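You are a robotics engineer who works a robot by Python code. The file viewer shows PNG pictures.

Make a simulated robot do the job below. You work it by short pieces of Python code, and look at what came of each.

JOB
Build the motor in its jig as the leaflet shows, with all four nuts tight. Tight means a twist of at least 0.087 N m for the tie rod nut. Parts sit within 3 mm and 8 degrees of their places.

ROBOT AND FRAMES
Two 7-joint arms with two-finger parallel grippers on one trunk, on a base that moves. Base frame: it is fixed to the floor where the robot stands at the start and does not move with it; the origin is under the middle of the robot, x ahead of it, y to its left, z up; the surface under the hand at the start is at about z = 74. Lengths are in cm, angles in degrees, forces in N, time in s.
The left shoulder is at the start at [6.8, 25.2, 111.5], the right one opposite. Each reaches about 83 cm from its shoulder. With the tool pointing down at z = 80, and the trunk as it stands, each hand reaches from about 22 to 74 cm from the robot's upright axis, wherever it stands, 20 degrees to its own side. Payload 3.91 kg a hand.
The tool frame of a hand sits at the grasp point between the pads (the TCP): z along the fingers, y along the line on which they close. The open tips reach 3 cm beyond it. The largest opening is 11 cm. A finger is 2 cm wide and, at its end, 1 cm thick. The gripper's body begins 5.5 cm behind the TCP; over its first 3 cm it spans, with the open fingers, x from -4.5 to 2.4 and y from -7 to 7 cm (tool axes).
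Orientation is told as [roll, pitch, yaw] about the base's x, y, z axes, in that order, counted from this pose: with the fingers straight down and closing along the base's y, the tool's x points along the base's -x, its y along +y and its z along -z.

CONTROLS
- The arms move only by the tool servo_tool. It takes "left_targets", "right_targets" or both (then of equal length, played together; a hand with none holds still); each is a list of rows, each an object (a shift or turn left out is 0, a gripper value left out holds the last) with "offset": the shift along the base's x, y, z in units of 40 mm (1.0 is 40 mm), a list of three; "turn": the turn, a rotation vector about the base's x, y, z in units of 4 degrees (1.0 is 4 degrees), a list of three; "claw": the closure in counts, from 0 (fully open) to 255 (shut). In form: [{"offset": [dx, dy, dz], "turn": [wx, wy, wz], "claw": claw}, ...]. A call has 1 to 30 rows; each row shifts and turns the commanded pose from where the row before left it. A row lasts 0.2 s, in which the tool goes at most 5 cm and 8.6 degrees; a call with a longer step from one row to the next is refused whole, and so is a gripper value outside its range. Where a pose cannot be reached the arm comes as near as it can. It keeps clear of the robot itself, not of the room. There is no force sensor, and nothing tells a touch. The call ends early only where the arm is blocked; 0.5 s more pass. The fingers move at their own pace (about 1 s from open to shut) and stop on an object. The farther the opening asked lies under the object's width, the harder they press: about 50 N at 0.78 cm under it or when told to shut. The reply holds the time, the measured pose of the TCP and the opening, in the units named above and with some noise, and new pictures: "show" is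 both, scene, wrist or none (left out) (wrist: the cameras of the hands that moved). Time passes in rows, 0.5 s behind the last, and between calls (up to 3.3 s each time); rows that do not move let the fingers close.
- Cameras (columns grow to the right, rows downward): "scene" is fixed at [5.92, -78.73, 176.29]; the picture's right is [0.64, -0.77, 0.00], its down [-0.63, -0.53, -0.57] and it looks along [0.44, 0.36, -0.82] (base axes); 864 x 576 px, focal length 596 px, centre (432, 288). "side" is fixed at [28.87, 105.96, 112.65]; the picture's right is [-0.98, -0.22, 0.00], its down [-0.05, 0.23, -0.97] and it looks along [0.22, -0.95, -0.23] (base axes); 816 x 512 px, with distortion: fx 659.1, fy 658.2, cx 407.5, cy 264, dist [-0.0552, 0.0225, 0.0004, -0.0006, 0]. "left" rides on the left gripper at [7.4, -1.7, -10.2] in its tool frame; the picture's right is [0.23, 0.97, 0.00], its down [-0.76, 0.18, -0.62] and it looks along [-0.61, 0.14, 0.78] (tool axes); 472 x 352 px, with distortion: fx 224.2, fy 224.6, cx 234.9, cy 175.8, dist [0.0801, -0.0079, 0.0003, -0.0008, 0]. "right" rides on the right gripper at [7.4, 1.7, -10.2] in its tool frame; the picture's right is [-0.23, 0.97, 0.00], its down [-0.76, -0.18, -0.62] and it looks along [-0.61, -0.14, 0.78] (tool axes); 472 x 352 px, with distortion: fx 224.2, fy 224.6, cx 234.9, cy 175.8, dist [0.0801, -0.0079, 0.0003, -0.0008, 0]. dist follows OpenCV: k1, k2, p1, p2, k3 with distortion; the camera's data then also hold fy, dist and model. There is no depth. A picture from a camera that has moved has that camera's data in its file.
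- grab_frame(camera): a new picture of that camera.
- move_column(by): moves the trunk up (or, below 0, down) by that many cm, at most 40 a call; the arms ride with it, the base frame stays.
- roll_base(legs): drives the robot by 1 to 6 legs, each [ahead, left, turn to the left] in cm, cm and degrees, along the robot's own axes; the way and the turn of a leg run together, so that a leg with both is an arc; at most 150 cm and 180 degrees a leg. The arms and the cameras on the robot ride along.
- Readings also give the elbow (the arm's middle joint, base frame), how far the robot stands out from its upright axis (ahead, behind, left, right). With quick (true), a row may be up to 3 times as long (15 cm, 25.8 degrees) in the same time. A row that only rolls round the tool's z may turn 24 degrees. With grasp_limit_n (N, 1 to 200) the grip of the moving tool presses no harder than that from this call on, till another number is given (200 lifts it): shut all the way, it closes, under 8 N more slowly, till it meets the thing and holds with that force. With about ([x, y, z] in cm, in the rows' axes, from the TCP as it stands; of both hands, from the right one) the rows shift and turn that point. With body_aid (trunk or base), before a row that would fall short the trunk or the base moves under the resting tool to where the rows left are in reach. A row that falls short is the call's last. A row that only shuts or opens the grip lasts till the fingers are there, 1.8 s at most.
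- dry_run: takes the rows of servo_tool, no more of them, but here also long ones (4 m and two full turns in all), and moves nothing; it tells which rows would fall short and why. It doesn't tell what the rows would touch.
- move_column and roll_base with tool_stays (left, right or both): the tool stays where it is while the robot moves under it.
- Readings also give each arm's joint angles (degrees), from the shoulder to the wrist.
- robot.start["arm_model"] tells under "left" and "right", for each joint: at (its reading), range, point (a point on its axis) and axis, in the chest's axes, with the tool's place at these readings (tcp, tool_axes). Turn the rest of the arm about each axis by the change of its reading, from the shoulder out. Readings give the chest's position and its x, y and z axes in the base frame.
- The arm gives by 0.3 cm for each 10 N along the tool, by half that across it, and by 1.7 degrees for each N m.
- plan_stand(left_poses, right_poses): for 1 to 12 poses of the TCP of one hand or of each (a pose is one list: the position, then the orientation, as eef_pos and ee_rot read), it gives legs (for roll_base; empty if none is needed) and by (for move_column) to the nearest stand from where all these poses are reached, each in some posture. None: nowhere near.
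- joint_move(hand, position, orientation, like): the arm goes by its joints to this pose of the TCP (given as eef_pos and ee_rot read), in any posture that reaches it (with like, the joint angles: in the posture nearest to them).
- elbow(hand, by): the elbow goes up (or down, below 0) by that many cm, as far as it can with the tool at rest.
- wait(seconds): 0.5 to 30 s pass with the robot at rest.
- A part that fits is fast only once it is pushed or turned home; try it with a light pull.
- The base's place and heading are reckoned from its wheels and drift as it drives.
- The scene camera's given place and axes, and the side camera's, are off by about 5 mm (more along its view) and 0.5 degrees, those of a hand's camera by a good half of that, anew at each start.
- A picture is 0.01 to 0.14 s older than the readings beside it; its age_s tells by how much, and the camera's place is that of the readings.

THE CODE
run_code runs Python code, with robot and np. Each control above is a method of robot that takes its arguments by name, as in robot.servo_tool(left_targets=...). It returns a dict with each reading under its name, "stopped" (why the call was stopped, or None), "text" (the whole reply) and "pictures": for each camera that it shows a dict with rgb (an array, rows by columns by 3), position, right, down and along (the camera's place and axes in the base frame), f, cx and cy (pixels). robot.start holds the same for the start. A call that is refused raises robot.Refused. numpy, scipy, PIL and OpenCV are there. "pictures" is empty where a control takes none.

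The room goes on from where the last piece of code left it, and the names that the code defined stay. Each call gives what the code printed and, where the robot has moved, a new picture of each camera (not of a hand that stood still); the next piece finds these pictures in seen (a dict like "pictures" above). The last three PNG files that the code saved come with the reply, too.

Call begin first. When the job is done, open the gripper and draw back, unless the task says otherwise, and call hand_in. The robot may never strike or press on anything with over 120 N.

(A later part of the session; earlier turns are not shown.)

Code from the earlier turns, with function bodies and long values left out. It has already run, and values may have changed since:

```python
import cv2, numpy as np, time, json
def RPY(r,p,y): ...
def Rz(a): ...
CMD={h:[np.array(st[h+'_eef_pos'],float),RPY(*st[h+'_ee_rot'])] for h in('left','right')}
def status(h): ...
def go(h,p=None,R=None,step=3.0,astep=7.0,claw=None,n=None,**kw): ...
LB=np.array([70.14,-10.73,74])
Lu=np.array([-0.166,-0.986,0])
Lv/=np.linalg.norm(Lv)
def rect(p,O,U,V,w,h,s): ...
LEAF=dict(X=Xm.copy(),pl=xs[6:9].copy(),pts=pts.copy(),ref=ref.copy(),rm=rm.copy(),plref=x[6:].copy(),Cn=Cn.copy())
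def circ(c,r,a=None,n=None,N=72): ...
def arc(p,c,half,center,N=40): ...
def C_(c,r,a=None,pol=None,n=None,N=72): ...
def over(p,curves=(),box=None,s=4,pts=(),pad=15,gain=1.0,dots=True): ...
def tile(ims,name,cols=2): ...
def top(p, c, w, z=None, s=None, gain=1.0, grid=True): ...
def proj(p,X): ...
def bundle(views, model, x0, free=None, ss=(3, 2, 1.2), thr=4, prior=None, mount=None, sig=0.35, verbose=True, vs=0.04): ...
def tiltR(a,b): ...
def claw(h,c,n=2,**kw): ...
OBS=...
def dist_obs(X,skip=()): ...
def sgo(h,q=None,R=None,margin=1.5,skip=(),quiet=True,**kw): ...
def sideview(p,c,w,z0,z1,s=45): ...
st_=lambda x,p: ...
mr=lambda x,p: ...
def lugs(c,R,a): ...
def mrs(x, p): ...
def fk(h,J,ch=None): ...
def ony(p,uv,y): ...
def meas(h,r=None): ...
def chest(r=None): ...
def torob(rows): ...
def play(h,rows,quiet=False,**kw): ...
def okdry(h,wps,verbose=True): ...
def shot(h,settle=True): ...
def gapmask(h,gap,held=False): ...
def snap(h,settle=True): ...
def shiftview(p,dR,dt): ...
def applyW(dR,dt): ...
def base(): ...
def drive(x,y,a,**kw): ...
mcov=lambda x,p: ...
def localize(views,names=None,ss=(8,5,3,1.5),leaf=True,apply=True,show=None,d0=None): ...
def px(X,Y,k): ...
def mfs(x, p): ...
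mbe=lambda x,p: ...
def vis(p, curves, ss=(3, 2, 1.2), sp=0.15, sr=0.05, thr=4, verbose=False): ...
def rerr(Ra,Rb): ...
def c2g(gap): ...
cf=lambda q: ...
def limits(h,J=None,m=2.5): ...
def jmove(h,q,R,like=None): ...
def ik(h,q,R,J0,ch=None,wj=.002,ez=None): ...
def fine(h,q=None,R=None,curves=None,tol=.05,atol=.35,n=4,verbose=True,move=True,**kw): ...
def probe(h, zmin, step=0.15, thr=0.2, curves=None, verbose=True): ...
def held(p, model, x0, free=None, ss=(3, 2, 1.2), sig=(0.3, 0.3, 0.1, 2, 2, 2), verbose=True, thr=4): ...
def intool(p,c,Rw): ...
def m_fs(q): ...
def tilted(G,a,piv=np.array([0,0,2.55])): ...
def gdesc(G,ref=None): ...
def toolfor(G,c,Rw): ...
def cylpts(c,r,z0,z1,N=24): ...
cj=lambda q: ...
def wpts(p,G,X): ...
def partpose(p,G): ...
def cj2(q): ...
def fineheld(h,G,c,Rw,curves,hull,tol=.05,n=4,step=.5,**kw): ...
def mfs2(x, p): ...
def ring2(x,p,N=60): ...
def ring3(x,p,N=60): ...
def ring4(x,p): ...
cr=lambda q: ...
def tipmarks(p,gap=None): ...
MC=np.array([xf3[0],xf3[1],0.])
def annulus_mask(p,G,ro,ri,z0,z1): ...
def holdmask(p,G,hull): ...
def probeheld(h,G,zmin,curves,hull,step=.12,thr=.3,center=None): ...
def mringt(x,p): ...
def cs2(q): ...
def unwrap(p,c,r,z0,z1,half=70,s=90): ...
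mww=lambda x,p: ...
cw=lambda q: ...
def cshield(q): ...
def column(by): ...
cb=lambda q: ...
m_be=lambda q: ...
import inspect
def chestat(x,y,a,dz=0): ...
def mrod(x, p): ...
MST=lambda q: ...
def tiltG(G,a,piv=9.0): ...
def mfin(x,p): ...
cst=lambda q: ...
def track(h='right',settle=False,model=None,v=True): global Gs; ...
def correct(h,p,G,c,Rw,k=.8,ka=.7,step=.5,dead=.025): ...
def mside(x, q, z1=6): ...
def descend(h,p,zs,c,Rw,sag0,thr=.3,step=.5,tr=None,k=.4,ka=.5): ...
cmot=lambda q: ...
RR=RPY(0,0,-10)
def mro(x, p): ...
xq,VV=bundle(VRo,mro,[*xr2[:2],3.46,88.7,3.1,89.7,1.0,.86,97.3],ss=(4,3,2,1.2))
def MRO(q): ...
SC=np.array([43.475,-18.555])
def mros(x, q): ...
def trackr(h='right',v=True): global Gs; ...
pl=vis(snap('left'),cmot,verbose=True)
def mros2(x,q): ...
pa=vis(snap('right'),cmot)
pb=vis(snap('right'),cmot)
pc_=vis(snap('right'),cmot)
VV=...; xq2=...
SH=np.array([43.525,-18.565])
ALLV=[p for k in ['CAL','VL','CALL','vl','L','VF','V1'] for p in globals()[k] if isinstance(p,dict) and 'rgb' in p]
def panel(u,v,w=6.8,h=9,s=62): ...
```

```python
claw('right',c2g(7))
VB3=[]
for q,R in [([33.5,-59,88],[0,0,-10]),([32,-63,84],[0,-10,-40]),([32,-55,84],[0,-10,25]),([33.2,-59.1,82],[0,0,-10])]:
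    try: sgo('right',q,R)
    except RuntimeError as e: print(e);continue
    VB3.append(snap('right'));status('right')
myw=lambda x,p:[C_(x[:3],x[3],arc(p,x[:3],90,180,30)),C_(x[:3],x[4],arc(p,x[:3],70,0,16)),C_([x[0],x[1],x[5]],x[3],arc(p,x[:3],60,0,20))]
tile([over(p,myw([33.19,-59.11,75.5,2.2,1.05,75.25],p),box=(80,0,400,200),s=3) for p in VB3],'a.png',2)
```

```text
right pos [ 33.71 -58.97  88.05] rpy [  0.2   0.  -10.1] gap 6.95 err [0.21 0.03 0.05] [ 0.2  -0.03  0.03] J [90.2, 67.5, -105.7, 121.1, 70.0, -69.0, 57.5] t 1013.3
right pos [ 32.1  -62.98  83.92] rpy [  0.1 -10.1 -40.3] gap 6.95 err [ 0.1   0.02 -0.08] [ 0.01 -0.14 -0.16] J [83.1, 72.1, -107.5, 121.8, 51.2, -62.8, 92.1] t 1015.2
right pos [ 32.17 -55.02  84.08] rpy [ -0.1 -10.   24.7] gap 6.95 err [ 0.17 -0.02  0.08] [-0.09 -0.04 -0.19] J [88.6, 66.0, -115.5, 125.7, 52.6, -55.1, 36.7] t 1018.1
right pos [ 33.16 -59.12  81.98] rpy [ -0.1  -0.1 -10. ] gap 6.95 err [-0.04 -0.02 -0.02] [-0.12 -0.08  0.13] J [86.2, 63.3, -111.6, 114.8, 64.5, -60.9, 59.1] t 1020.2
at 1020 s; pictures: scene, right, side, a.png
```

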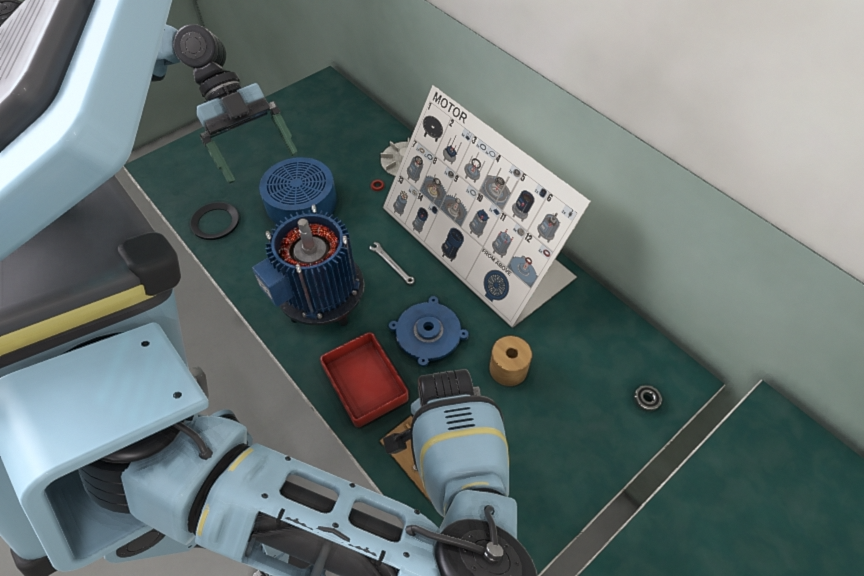

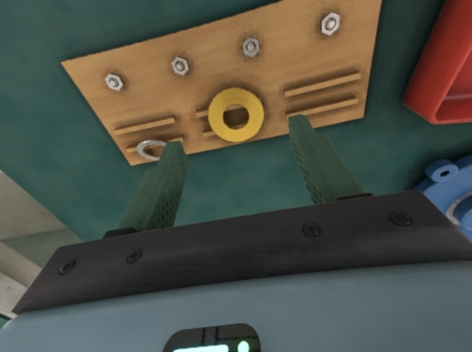

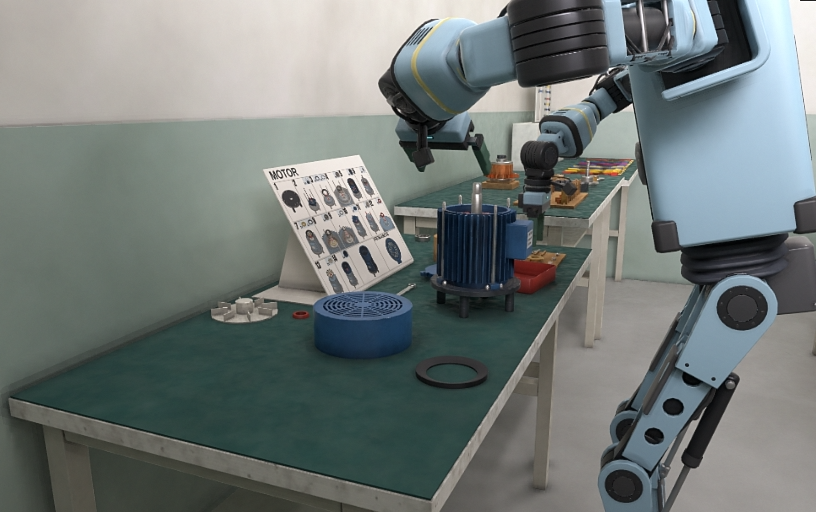

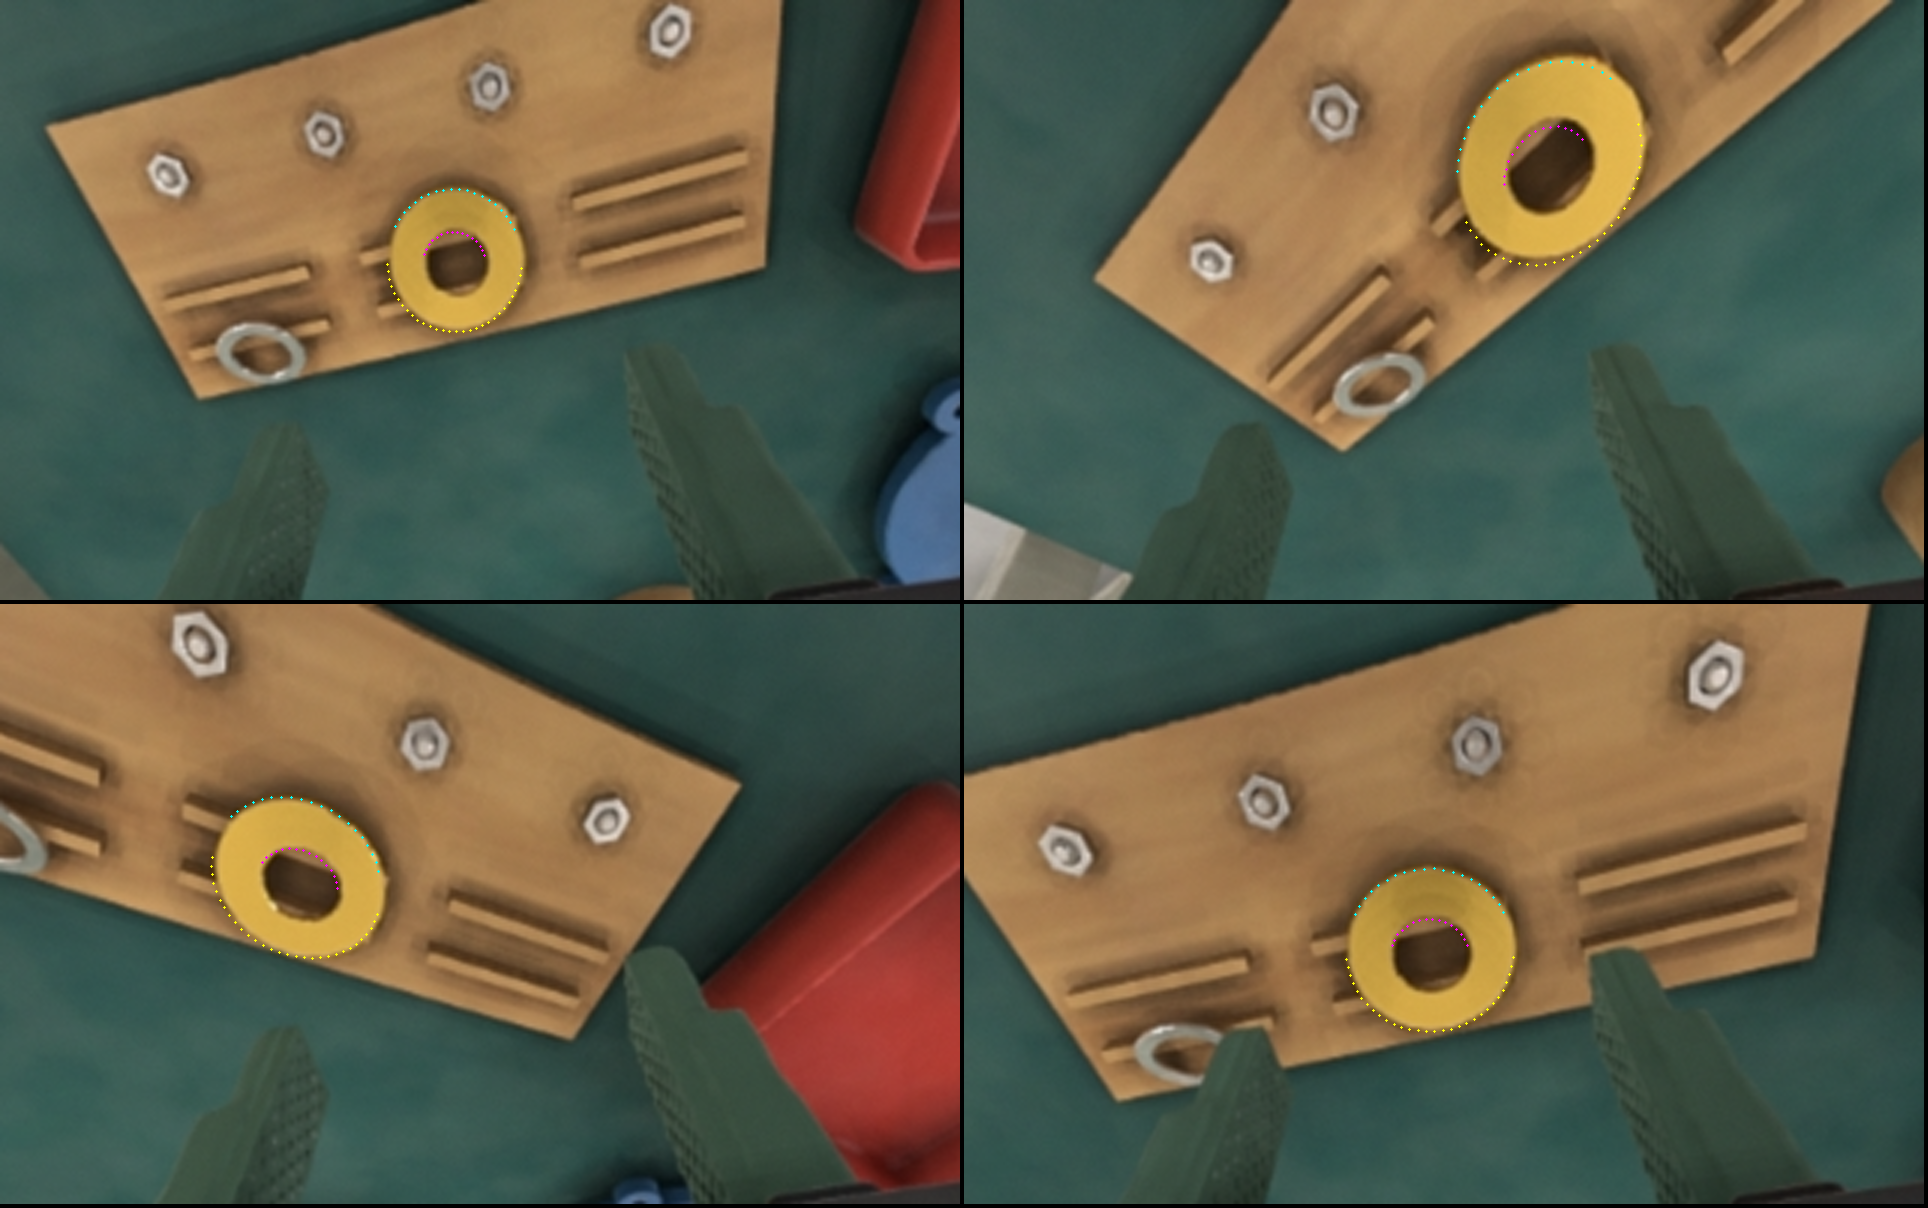

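```python
RW=RPY(0,0,80.4)
sgo('right',[33.2,-59.1,82],[0,0,35]);VB3.append(snap('right'));sgo('right',[33.2,-59.1,81],RW);VB3.append(snap('right'));status('right')
YP=np.array([.5,.6,-.7])
myw=lambda x,p:[C_(x[:3],x[3],N=60,pol=-YP),C_(x[:3],x[4],N=36,pol=YP)]
xyw,VV=bundle(VB3,myw,[33.19,-59.11,75.35,2.2,1.05],ss=(4,2,1.2));VB3=VV
tile([over(p,myw(xyw,p),s=6,pad=25) for p in VV],'a.png',3)
tile([top(VV[-1],[31.5,-59,74.62],14,s=60)],'b.png',1)
```

```text
right pos [ 33.26 -59.13  81.07] rpy [ 0.2  0.2 80.4] gap 6.95 err [ 0.06 -0.03  0.07] [-0.16  0.23  0.13] J [93.2, 60.6, -121.9, 113.6, 65.4, -55.9, -28.9] t 1024.9
fit [33.114, -58.998, 75.487, 2.201, 1.042] 
 sd [0.029, 0.017, 0.064, 0.008, 0.004] n [96, 96, 95, 96, 96, 96] mad px 0.231 view corr [0.028, 0.024, 0.021, 0.004, 0.003, 0.0]
at 1025 s; pictures: scene, right, side, b.png
```

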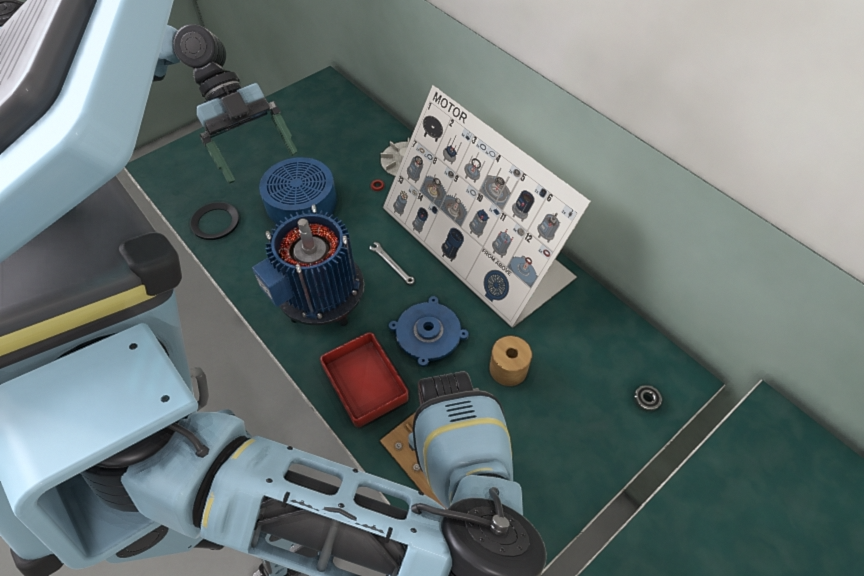

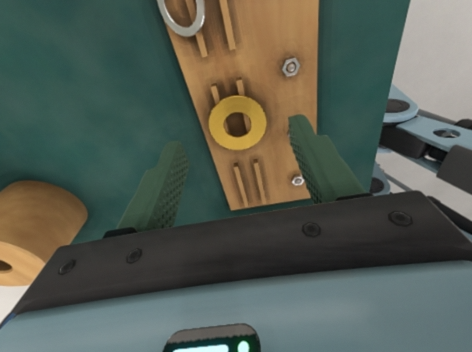

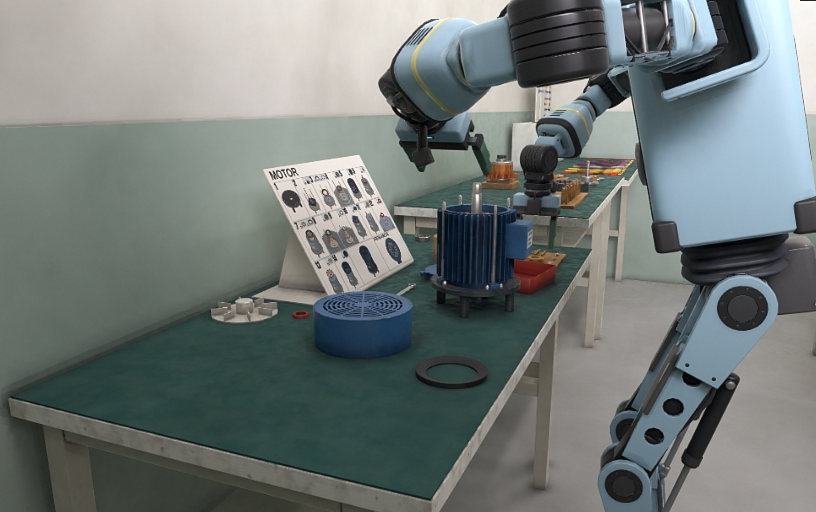

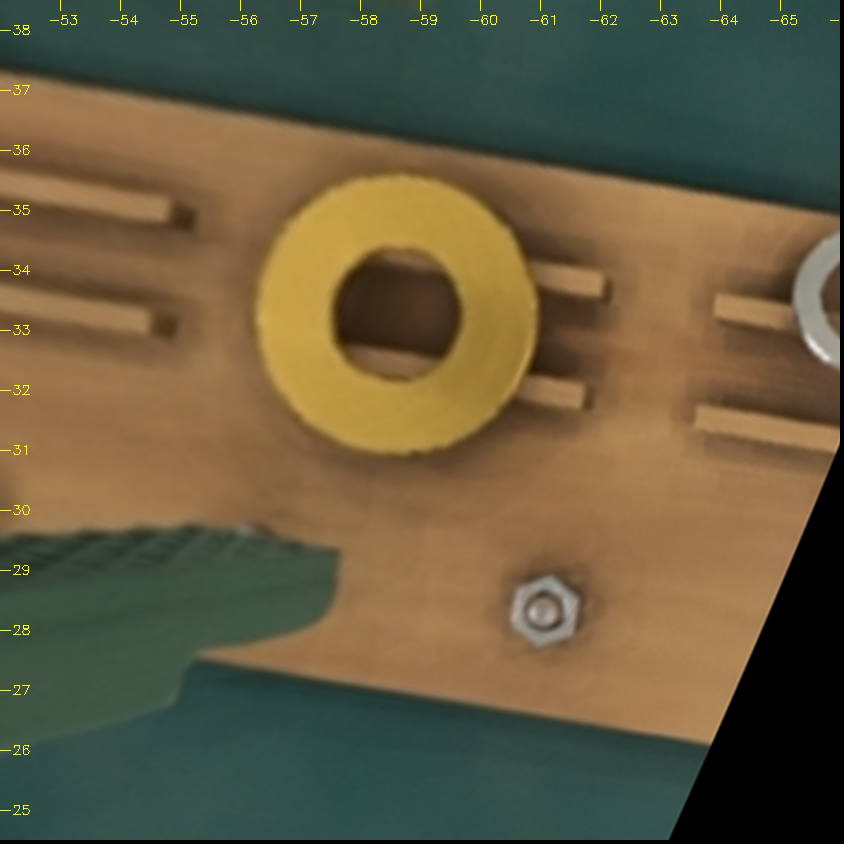

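```python
claw('right',c2g(5.1))
cyw=lambda q:myw(xyw,q)
p=fine('right',[*xyw[:2],79.3],RW,curves=cyw,step=1)
p=fine('right',[*xyw[:2],77.95],RW,curves=cyw,step=.5,tol=.04)
print(claw('right',c2g(4.65)));print(claw('right',255,n=3,grasp_limit_n=15))
MYW=lambda q:myw([0,0,0,xyw[3],xyw[4]],q)
p=snap('right');G0=intool(p,xyw[:3],np.eye(3));G,q=held(p,MYW,G0,sig=(.2,.2,.2,1,1,.01));gdesc(G)
go('right',CMD['right'][0]+[0,0,1.5],step=.5,quiet=True);go('right',CMD['right'][0]+[0,0,5],step=1.5,quiet=True)
p=snap('right');Gy,q=held(p,MYW,G,sig=(.2,.2,.2,3,3,.01));gdesc(Gy)
tile([over(q,MYW(q),s=9,pad=25)],'a.png',1)
```

```text
fine right [ 33.11 -59.    79.3 ] err [-0.01, -0.088, -0.073] [ 0.21 -0.22  0.13] it 4 mad 0.26 n 96 [92.2, 59.3, -123.8, 111.8, 63.8, -52.7, -27.8] [16.24, -76.64, 117.66]
fine right [ 33.11 -59.    77.95] err [-0.022, 0.023, -0.022] [-0.23  0.19  0.06] it 1 mad 0.25 n 93 [90.5, 57.8, -123.7, 109.9, 63.1, -51.9, -27.3] [17.25, -75.97, 117.08]
4.67
4.13
held t [0.043, 0.032, 2.388] rot vs nominal [ 0.03  0.11 -0.  ] n 73 mad 0.19
  t [0.043, 0.032, 2.388] axis in tool [0.27, 0.03] lug az -99.54
held t [0.092, 0.039, 2.29] rot vs nominal [-0.77 -0.13  0.  ] n 69 mad 0.39
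  t [0.092, 0.039, 2.29] axis in tool [-0.47, 0.28] lug az -99.54
at 1039 s; pictures: scene, right, side, a.png
```

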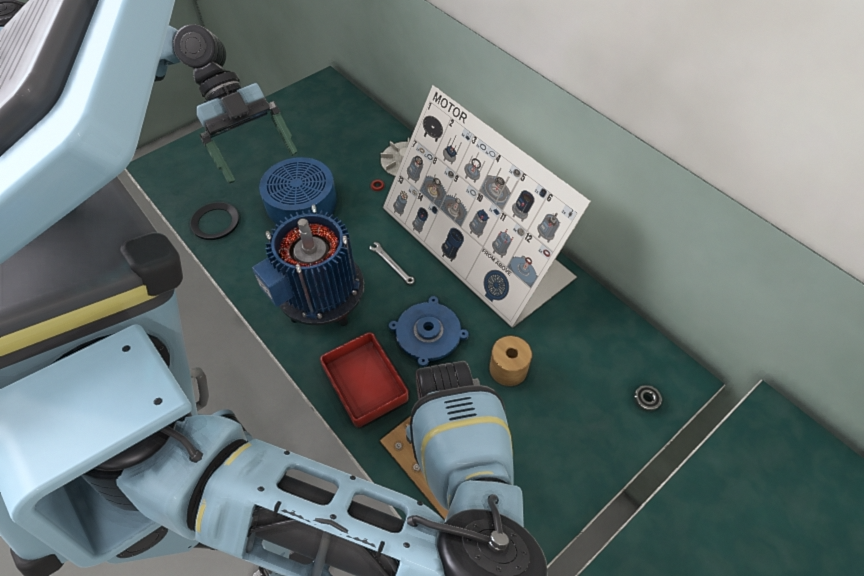

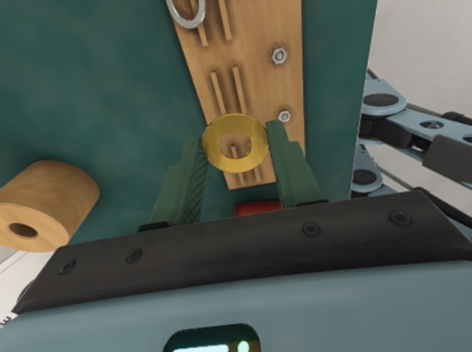

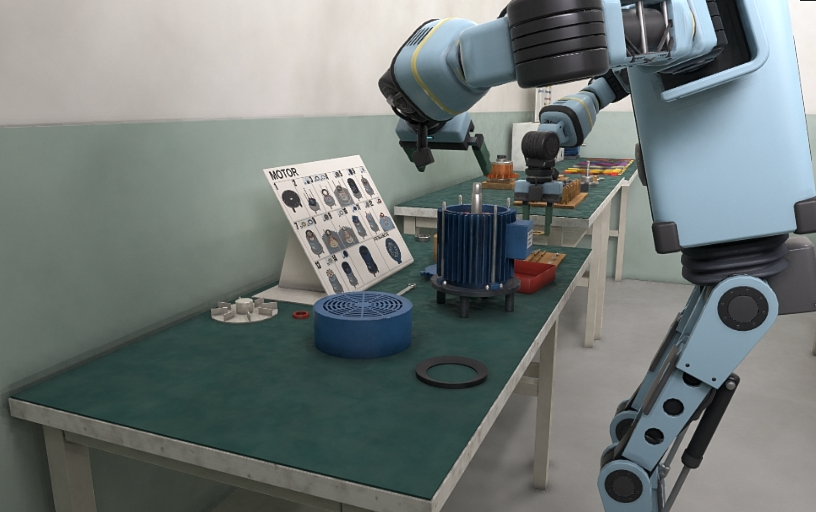

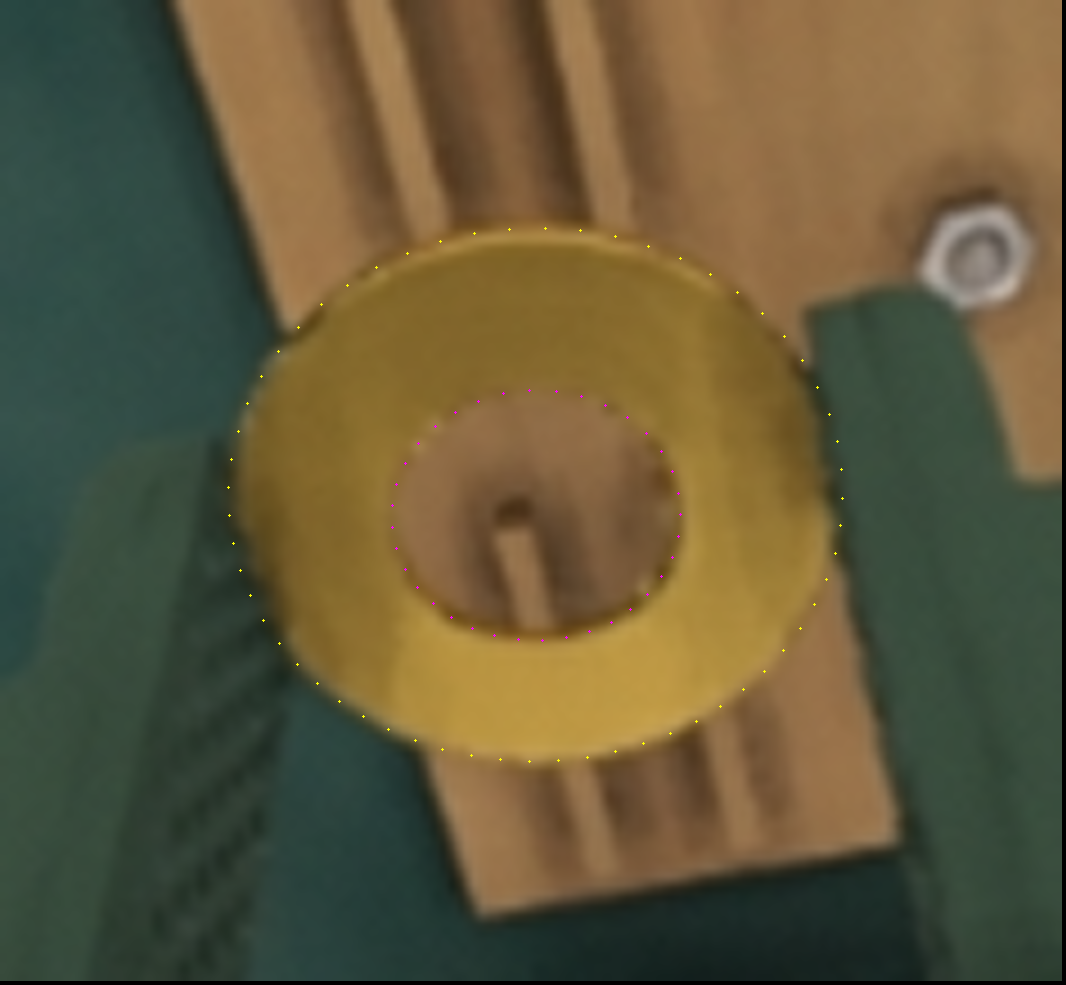

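```python
Gy=(np.array([.02,.03,2.43]),tiltR(G[1]) if False else G[1])
sgo('right',[36,-55,103.5],RW);sgo('right',[42,-35,103.5],[0,0,35]);sgo('right',[*SH,103.5],[0,0,-10])
def flat(R): 
    return Rz(np.degrees(np.arctan2(R[1,0],R[0,0])))
Gy=(Gy[0],RPY(0,0,-10).T@flat(RPY(0,0,-10)@Gy[1]));RYW=RPY(0,0,-10)@Gy[1]
YH=[cylpts([0,0],2.3,-.2,0.05)]
p=fineheld('right',Gy,[*SH,99.0],RYW,cmot,YH,tol=.04,step=1)
G,q=held(p,MYW,Gy,sig=(.2,.2,.05,3,3,.01));gdesc(G)
pl=vis(snap('left'),cmot)
ctip=lambda q:[C_([*SH,98.42],.86,N=30)]
tile([over(p,[wpts(p,Gy,circ([0,0,0],1.04)),circ([*SH,98.5],.8)],s=12,pad=25),over(pl,[wpts(p,Gy,circ([0,0,0],2.2))],s=12,pad=22,gain=1.3)],'a.png',2)
```

```text
part at [43.523, -18.561, 98.956] err [-0.002, 0.004, -0.044] [-0.02 -0.19 -0.04] it 3 d [-0.03 -0.11  0.04] mad 0.20 n 365  [113.1, -2.9, -104.4, 92.1, 98.8, -75.0, 92.1]
Traceback (most recent call last):
  File "code120", line 8, in <module>
    G,q=held(p,MYW,Gy,sig=(.2,.2,.05,3,3,.01));gdesc(G)
        ~~~~^^^^^^^^^^^^^^^^^^^^^^^^^^^^^^^^^^
  File "code44", line 19, in held
    d=least_squares(res,d).x
      ~~~~~~~~~~~~~^^^^^^^
  File "code44", line 16, in res
    q=cam(d)[0];e=np.concatenate([((proj(q,X[i]).reshape(-1,2)-e)*nn).sum(1) for (X,Xo,pol),(i,e,nn) in zip(cv,E) if len(i)])
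                  ~~~~~~~~~~~~~~^^^^^^^^^^^^^^^^^^^^^^^^^^^^^^^^^^^^^^^^^^^^^^^^^^^^^^^^^^^^^^^^^^^^^^^^^^^^^^^^^^^^^^^^^^^^^
ValueError: need at least one array to concatenate
at 1049 s; pictures: scene, right, side
```

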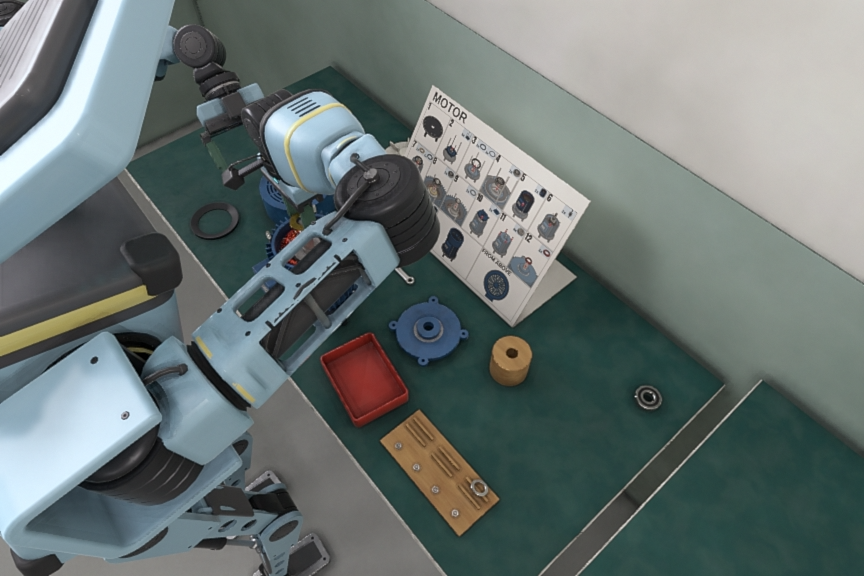

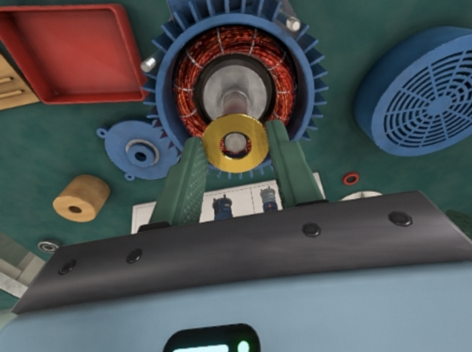

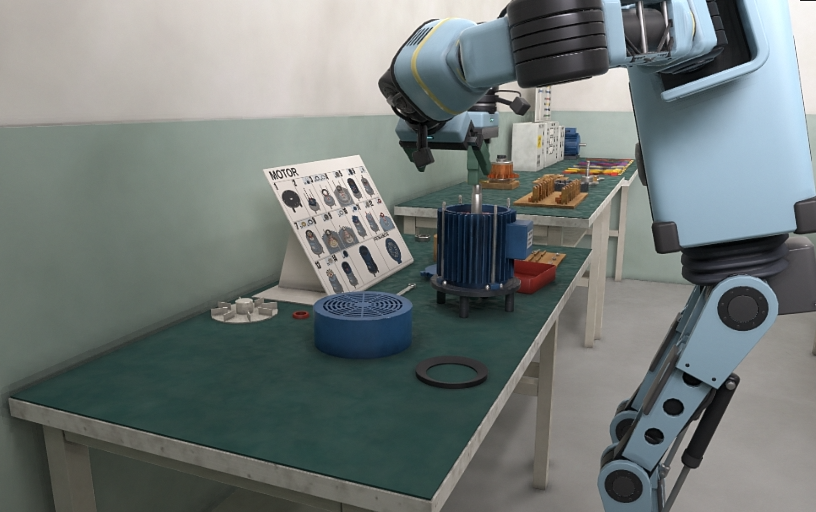

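```python
def unmask(p): q=dict(p);q['mask']=gapmask(p['hand'],p['gap']+.3);return q
G,q=held(unmask(p),MYW,Gy,sig=(.2,.2,.05,3,3,.01));gdesc(G)
pl=vis(snap('left'),cmot)
tile([over(p,[wpts(p,Gy,circ([0,0,0],1.04)),wpts(p,Gy,circ([0,0,0],2.2)),circ([*SH,98.5],.8)],s=10,pad=12),over(pl,[wpts(p,Gy,circ([0,0,0],2.2)),circ([*SH,98.5],.8)],s=12,pad=18,gain=1.3)],'a.png',2)
```

```text
held t [0.002, 0.03, 2.421] rot vs nominal [ 0.29 -0.13 -0.  ] n 79 mad 0.22
  t [0.002, 0.03, 2.421] axis in tool [0.31, 0.08] lug az -99.54
at 1050 s; pictures: scene, side, a.png
```

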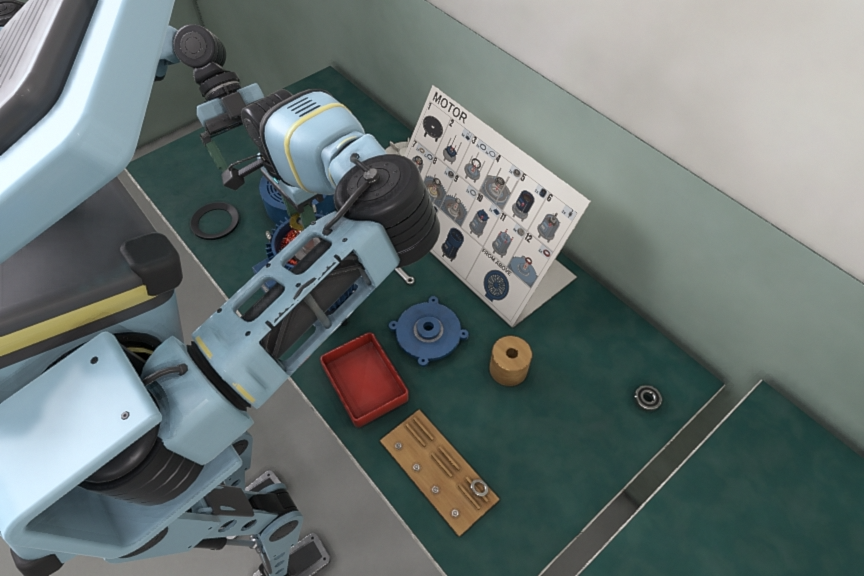

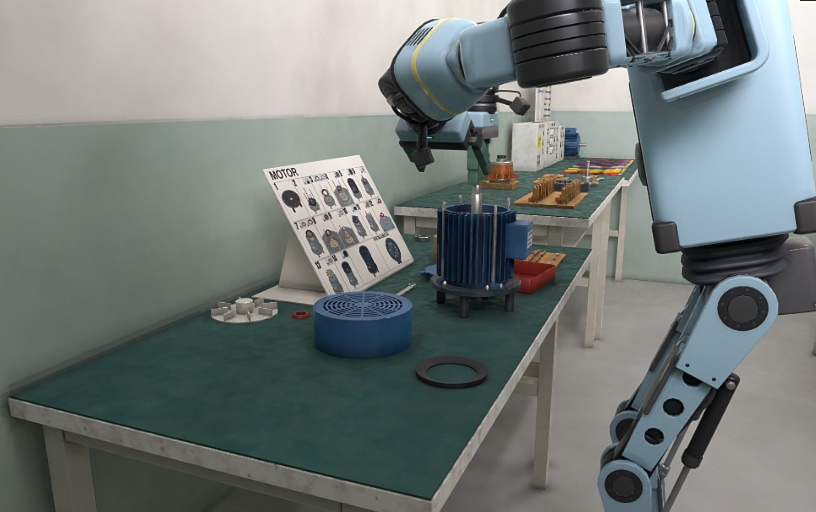

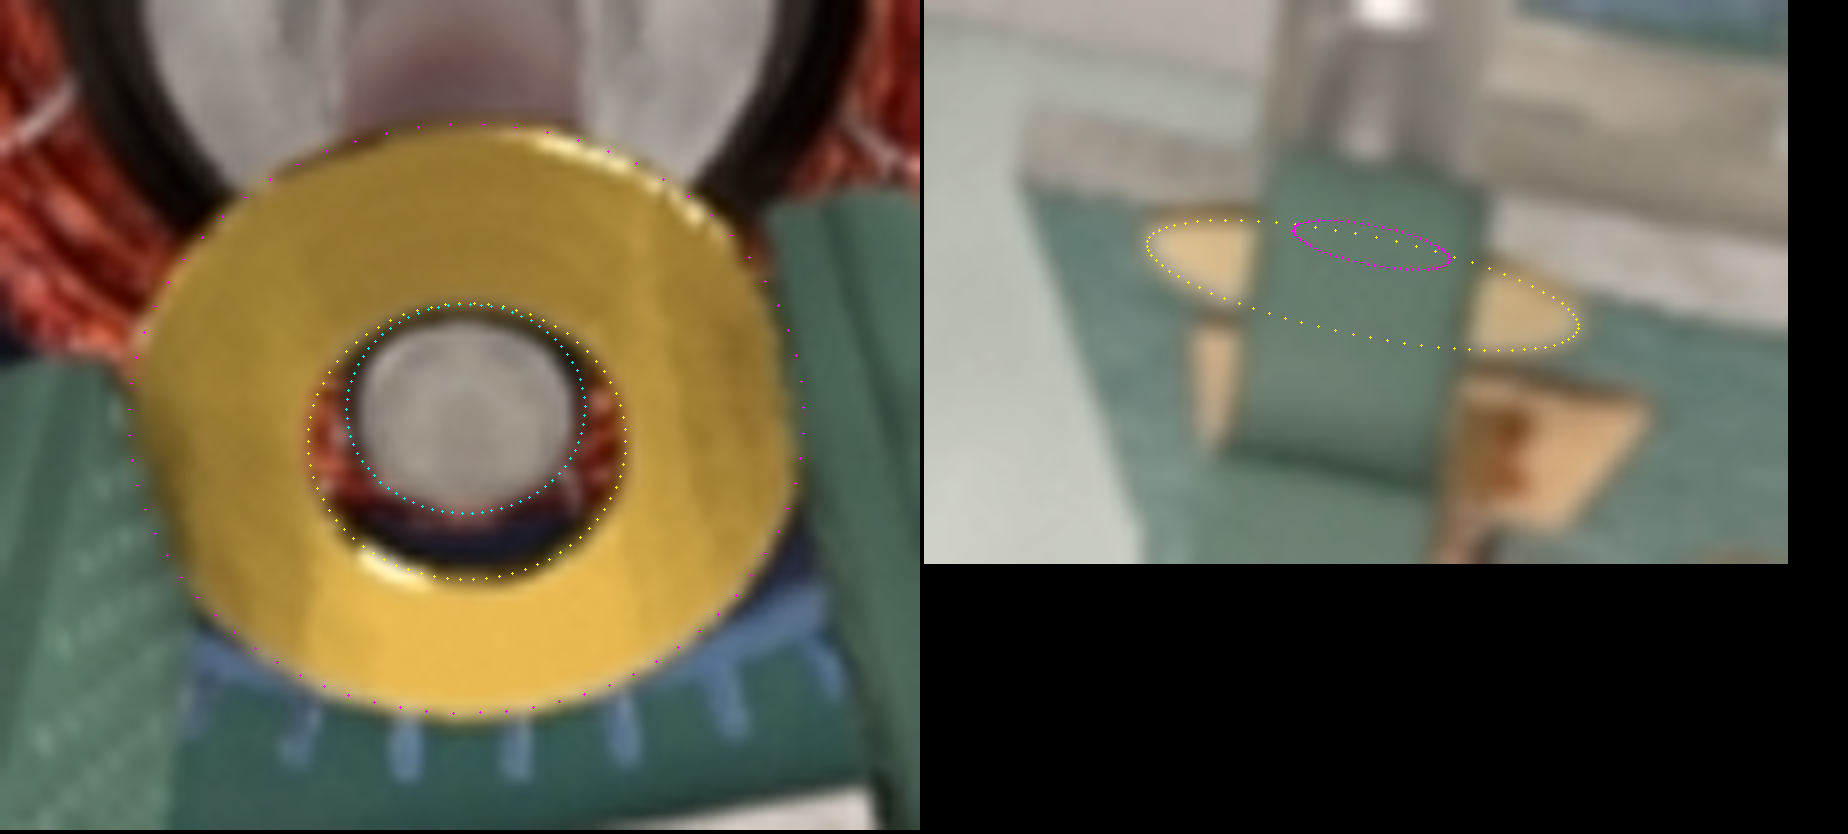

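```python
def lower(h,G,model,hull,curves,c,Rw,zs,thr=.25,tilt=3.5,slip=.15,step=.5,k=.6,ka=.4,p=None,sig=(.2,.2,.1,4,4,.01),lag0=None,ss=(3,1.5)):
    def tr():
        p=snap(h,True);Gn=G
        if model is not None:
            try: Gn,q=held(unmask(p),model,G,ss=ss,sig=sig,verbose=False)
            except ValueError: print('no fit')
        if curves: p=vis(holdmask(p,G,hull),curves,sp=.1,sr=.05)
        p['pc'],p['pR']=partpose(p,G);p['Gn']=Gn;p['dt']=rerr(Gn[1],G[1]);p['lag']=p['T']-CMD[h][0]
        print('z %.2f'%p['pc'][2],'off',np.round(p['pc'][:2]-c[:2],2).tolist(),'tilt',np.round(np.degrees(p['pR'][:2,2]),1).tolist(),'in hand',np.round(Gn[0]-G[0],2).tolist(),np.round(p['dt'][:2],1).tolist(),'lag',np.round(p['lag'],2).tolist(),p['gap'])
        return p
    p=tr();l0=p['lag'][2] if lag0 is None else lag0
    for z in zs:
        r=correct(h,p,G,[*c[:2],z],Rw,k=k,ka=ka,step=step,dead=.015);p=tr()
        if r['stopped'] or p['lag'][2]>l0+thr: print('CONTACT');return p,'contact'
        if abs(p['dt'][:2]).max()>tilt or abs(p['Gn'][0][2]-G[0][2])>slip: print('MOVED IN HAND');return p,'moved'
        l0=.7*l0+.3*p['lag'][2]
    return p,None
Gy=(np.array([0.0,.03,2.42]),Gy[1])
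MYW2=lambda q:[C_([0,0,0],2.2,N=72,pol=-YP)]
p,why=lower('right',Gy,MYW2,YH+[cylpts([0,0],1.1,0,6)],cmot,SH,RYW,[98.3,97.4,96.9,96.7,96.5,96.3,96.0,95.3,94.5,93.7,93.0,92.7])
tile([over(p,[wpts(p,Gy,circ([0,0,0],2.2))],s=8,pad=35)],'a.png',1)
```

```text
z 98.96 off [0.02, 0.0] tilt [-0.2, 0.0] in hand [0.05, -0.0, -0.07] [-0.2, -0.1] lag [-0.01, 0.0, -0.0] 4.13
z 98.34 off [0.01, 0.0] tilt [-0.2, 0.0] in hand [0.06, 0.0, -0.09] [-0.4, 0.2] lag [-0.0, 0.0, 0.04] 4.13
z 97.44 off [0.01, -0.01] tilt [-0.2, 0.0] in hand [0.04, 0.01, -0.08] [0.1, 0.0] lag [-0.01, -0.01, 0.08] 4.13
z 96.90 off [0.02, -0.02] tilt [-0.2, 0.0] in hand [0.02, 0.01, -0.05] [0.3, -0.2] lag [-0.0, -0.02, 0.08] 4.13
z 96.70 off [0.01, -0.02] tilt [-0.2, 0.0] in hand [0.02, 0.0, -0.04] [0.3, -0.3] lag [0.0, -0.04, 0.08] 4.13
z 96.50 off [0.01, -0.02] tilt [-0.2, 0.0] in hand [0.02, -0.0, -0.05] [0.1, -0.5] lag [-0.0, -0.05, 0.08] 4.13
z 96.32 off [0.02, -0.03] tilt [0.3, 0.1] in hand [0.0, -0.0, -0.01] [0.5, -0.8] lag [0.02, -0.07, 0.1] 4.13
z 96.01 off [-0.04, 0.04] tilt [0.3, 0.0] in hand [0.0, -0.01, -0.02] [0.7, -1.1] lag [-0.02, -0.02, 0.11] 4.13
z 95.32 off [0.02, -0.04] tilt [0.3, 0.1] in hand [0.03, -0.0, -0.06] [0.8, 0.2] lag [0.02, -0.07, 0.13] 4.13
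z 94.43 off [-0.0, 0.05] tilt [0.3, 0.0] in hand [0.01, 0.0, -0.01] [0.2, -0.7] lag [0.01, -0.01, 0.06] 4.13
z 93.63 off [0.0, 0.06] tilt [0.3, 0.1] in hand [0.03, 0.0, -0.03] [-0.3, -0.3] lag [0.02, 0.04, -0.01] 4.13
z 93.08 off [0.04, -0.02] tilt [0.3, -0.0] in hand [0.03, 0.01, -0.04] [0.3, -0.6] lag [0.06, -0.01, 0.06] 4.13
z 92.71 off [0.05, -0.0] tilt [-0.2, 0.1] in hand [0.04, 0.0, -0.03] [-0.5, -1.0] lag [0.07, -0.0, 0.08] 4.13
at 1064 s; pictures: scene, right, side, a.png
```

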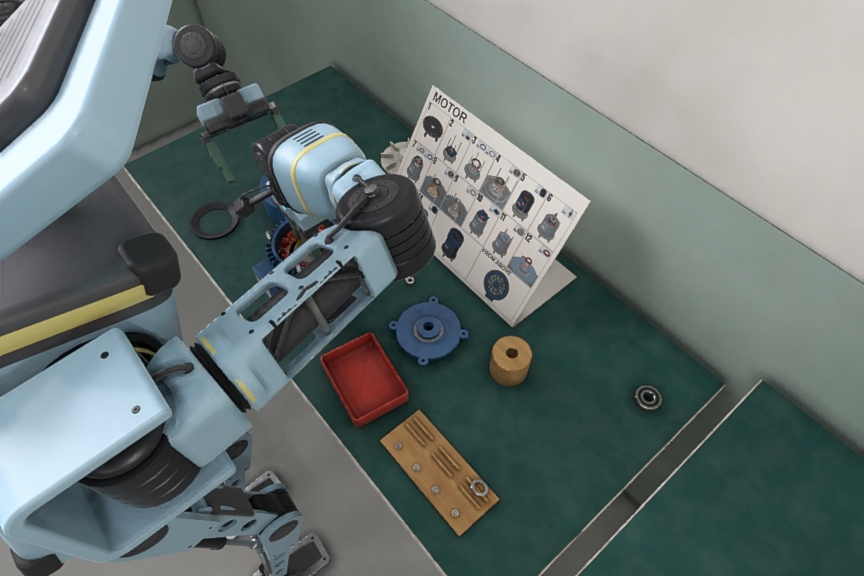

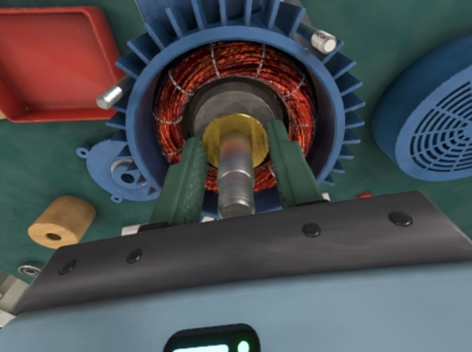

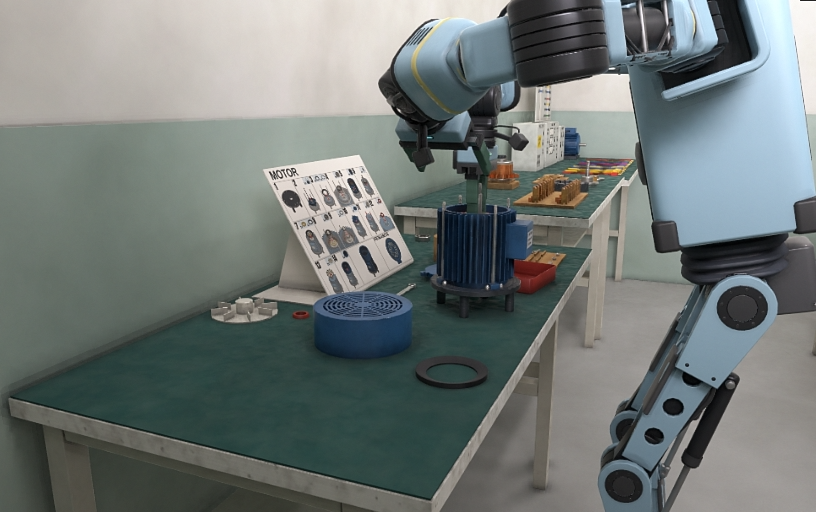

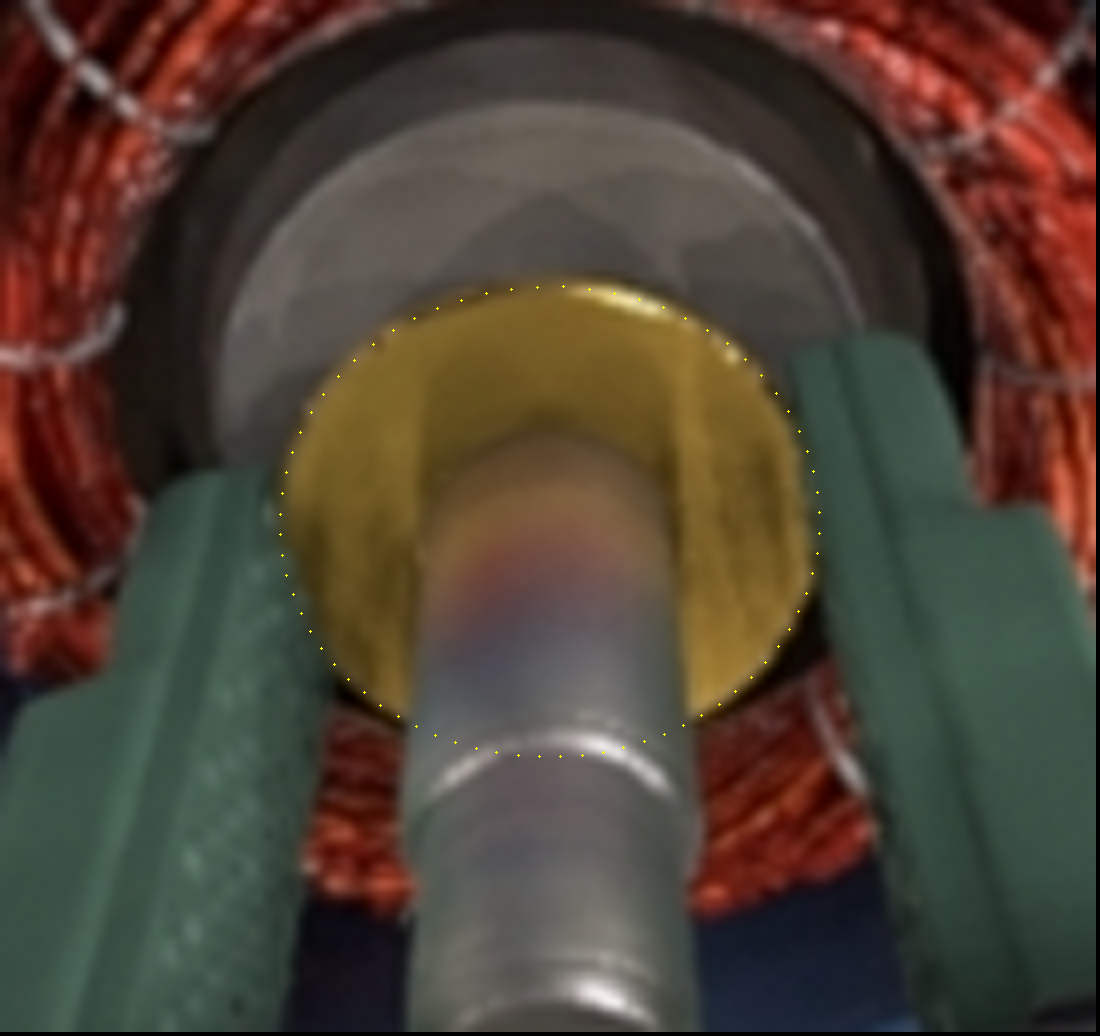

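```python
p,why=lower('right',Gy,MYW2,YH+[cylpts([0,0],1.1,0,6)],cmot,SH,RYW,[92.5,92.35,92.2,92.1,92.0],thr=.18)
zy=p['pc'][2]
go('right',CMD['right'][0]+[0,0,max(0,p['lag'][2]-.08)],quiet=True);print(claw('right',c2g(4.9)))
go('right',[*SH,98],quiet=True,step=1);pa=vis(snap('right'),cmot)
go('right',[*SH,103.5],quiet=True,step=1.5);pb=vis(snap('right'),cmot)
x,VV=bundle([pa,pb],lambda x,q:[C_(x[:3],2.2,arc(q,x[:3],130,0,50),pol=-YP)]+cmot(q),[*SH,zy],ss=(3,2,1.2))
tile([over(q,[circ(x,2.2)],s=7,pad=35,gain=1.3) for q in VV],'a.png',2)
```

```text
z 92.72 off [0.05, -0.0] tilt [-0.2, 0.1] in hand [0.04, 0.0, -0.04] [-0.5, -0.9] lag [0.07, -0.0, 0.08] 4.13
z 92.45 off [0.01, 0.04] tilt [-0.1, 0.0] in hand [0.03, -0.0, -0.04] [0.8, -1.6] lag [0.07, 0.04, 0.03] 4.13
z 92.38 off [0.01, 0.04] tilt [-0.2, 0.0] in hand [0.02, -0.0, -0.04] [0.8, -1.6] lag [0.06, 0.06, 0.06] 4.13
z 92.37 off [0.0, -0.01] tilt [-0.2, -0.1] in hand [0.01, -0.0, -0.02] [0.8, -1.8] lag [0.05, 0.04, 0.23] 4.13
z 92.36 off [0.01, 0.02] tilt [-0.2, 0.0] in hand [0.01, 0.01, -0.04] [1.5, -0.9] lag [0.06, 0.07, 0.49] 4.13
CONTACT
4.91
fit [43.537, -18.611, 92.357] 
 sd [0.012, 0.007, 0.035] n [440, 433] mad px 0.2 view corr [0.009, 0.012, 0.042, 0.007, 0.004, 0.022]
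at 1073 s; pictures: scene, right, side, a.png
```

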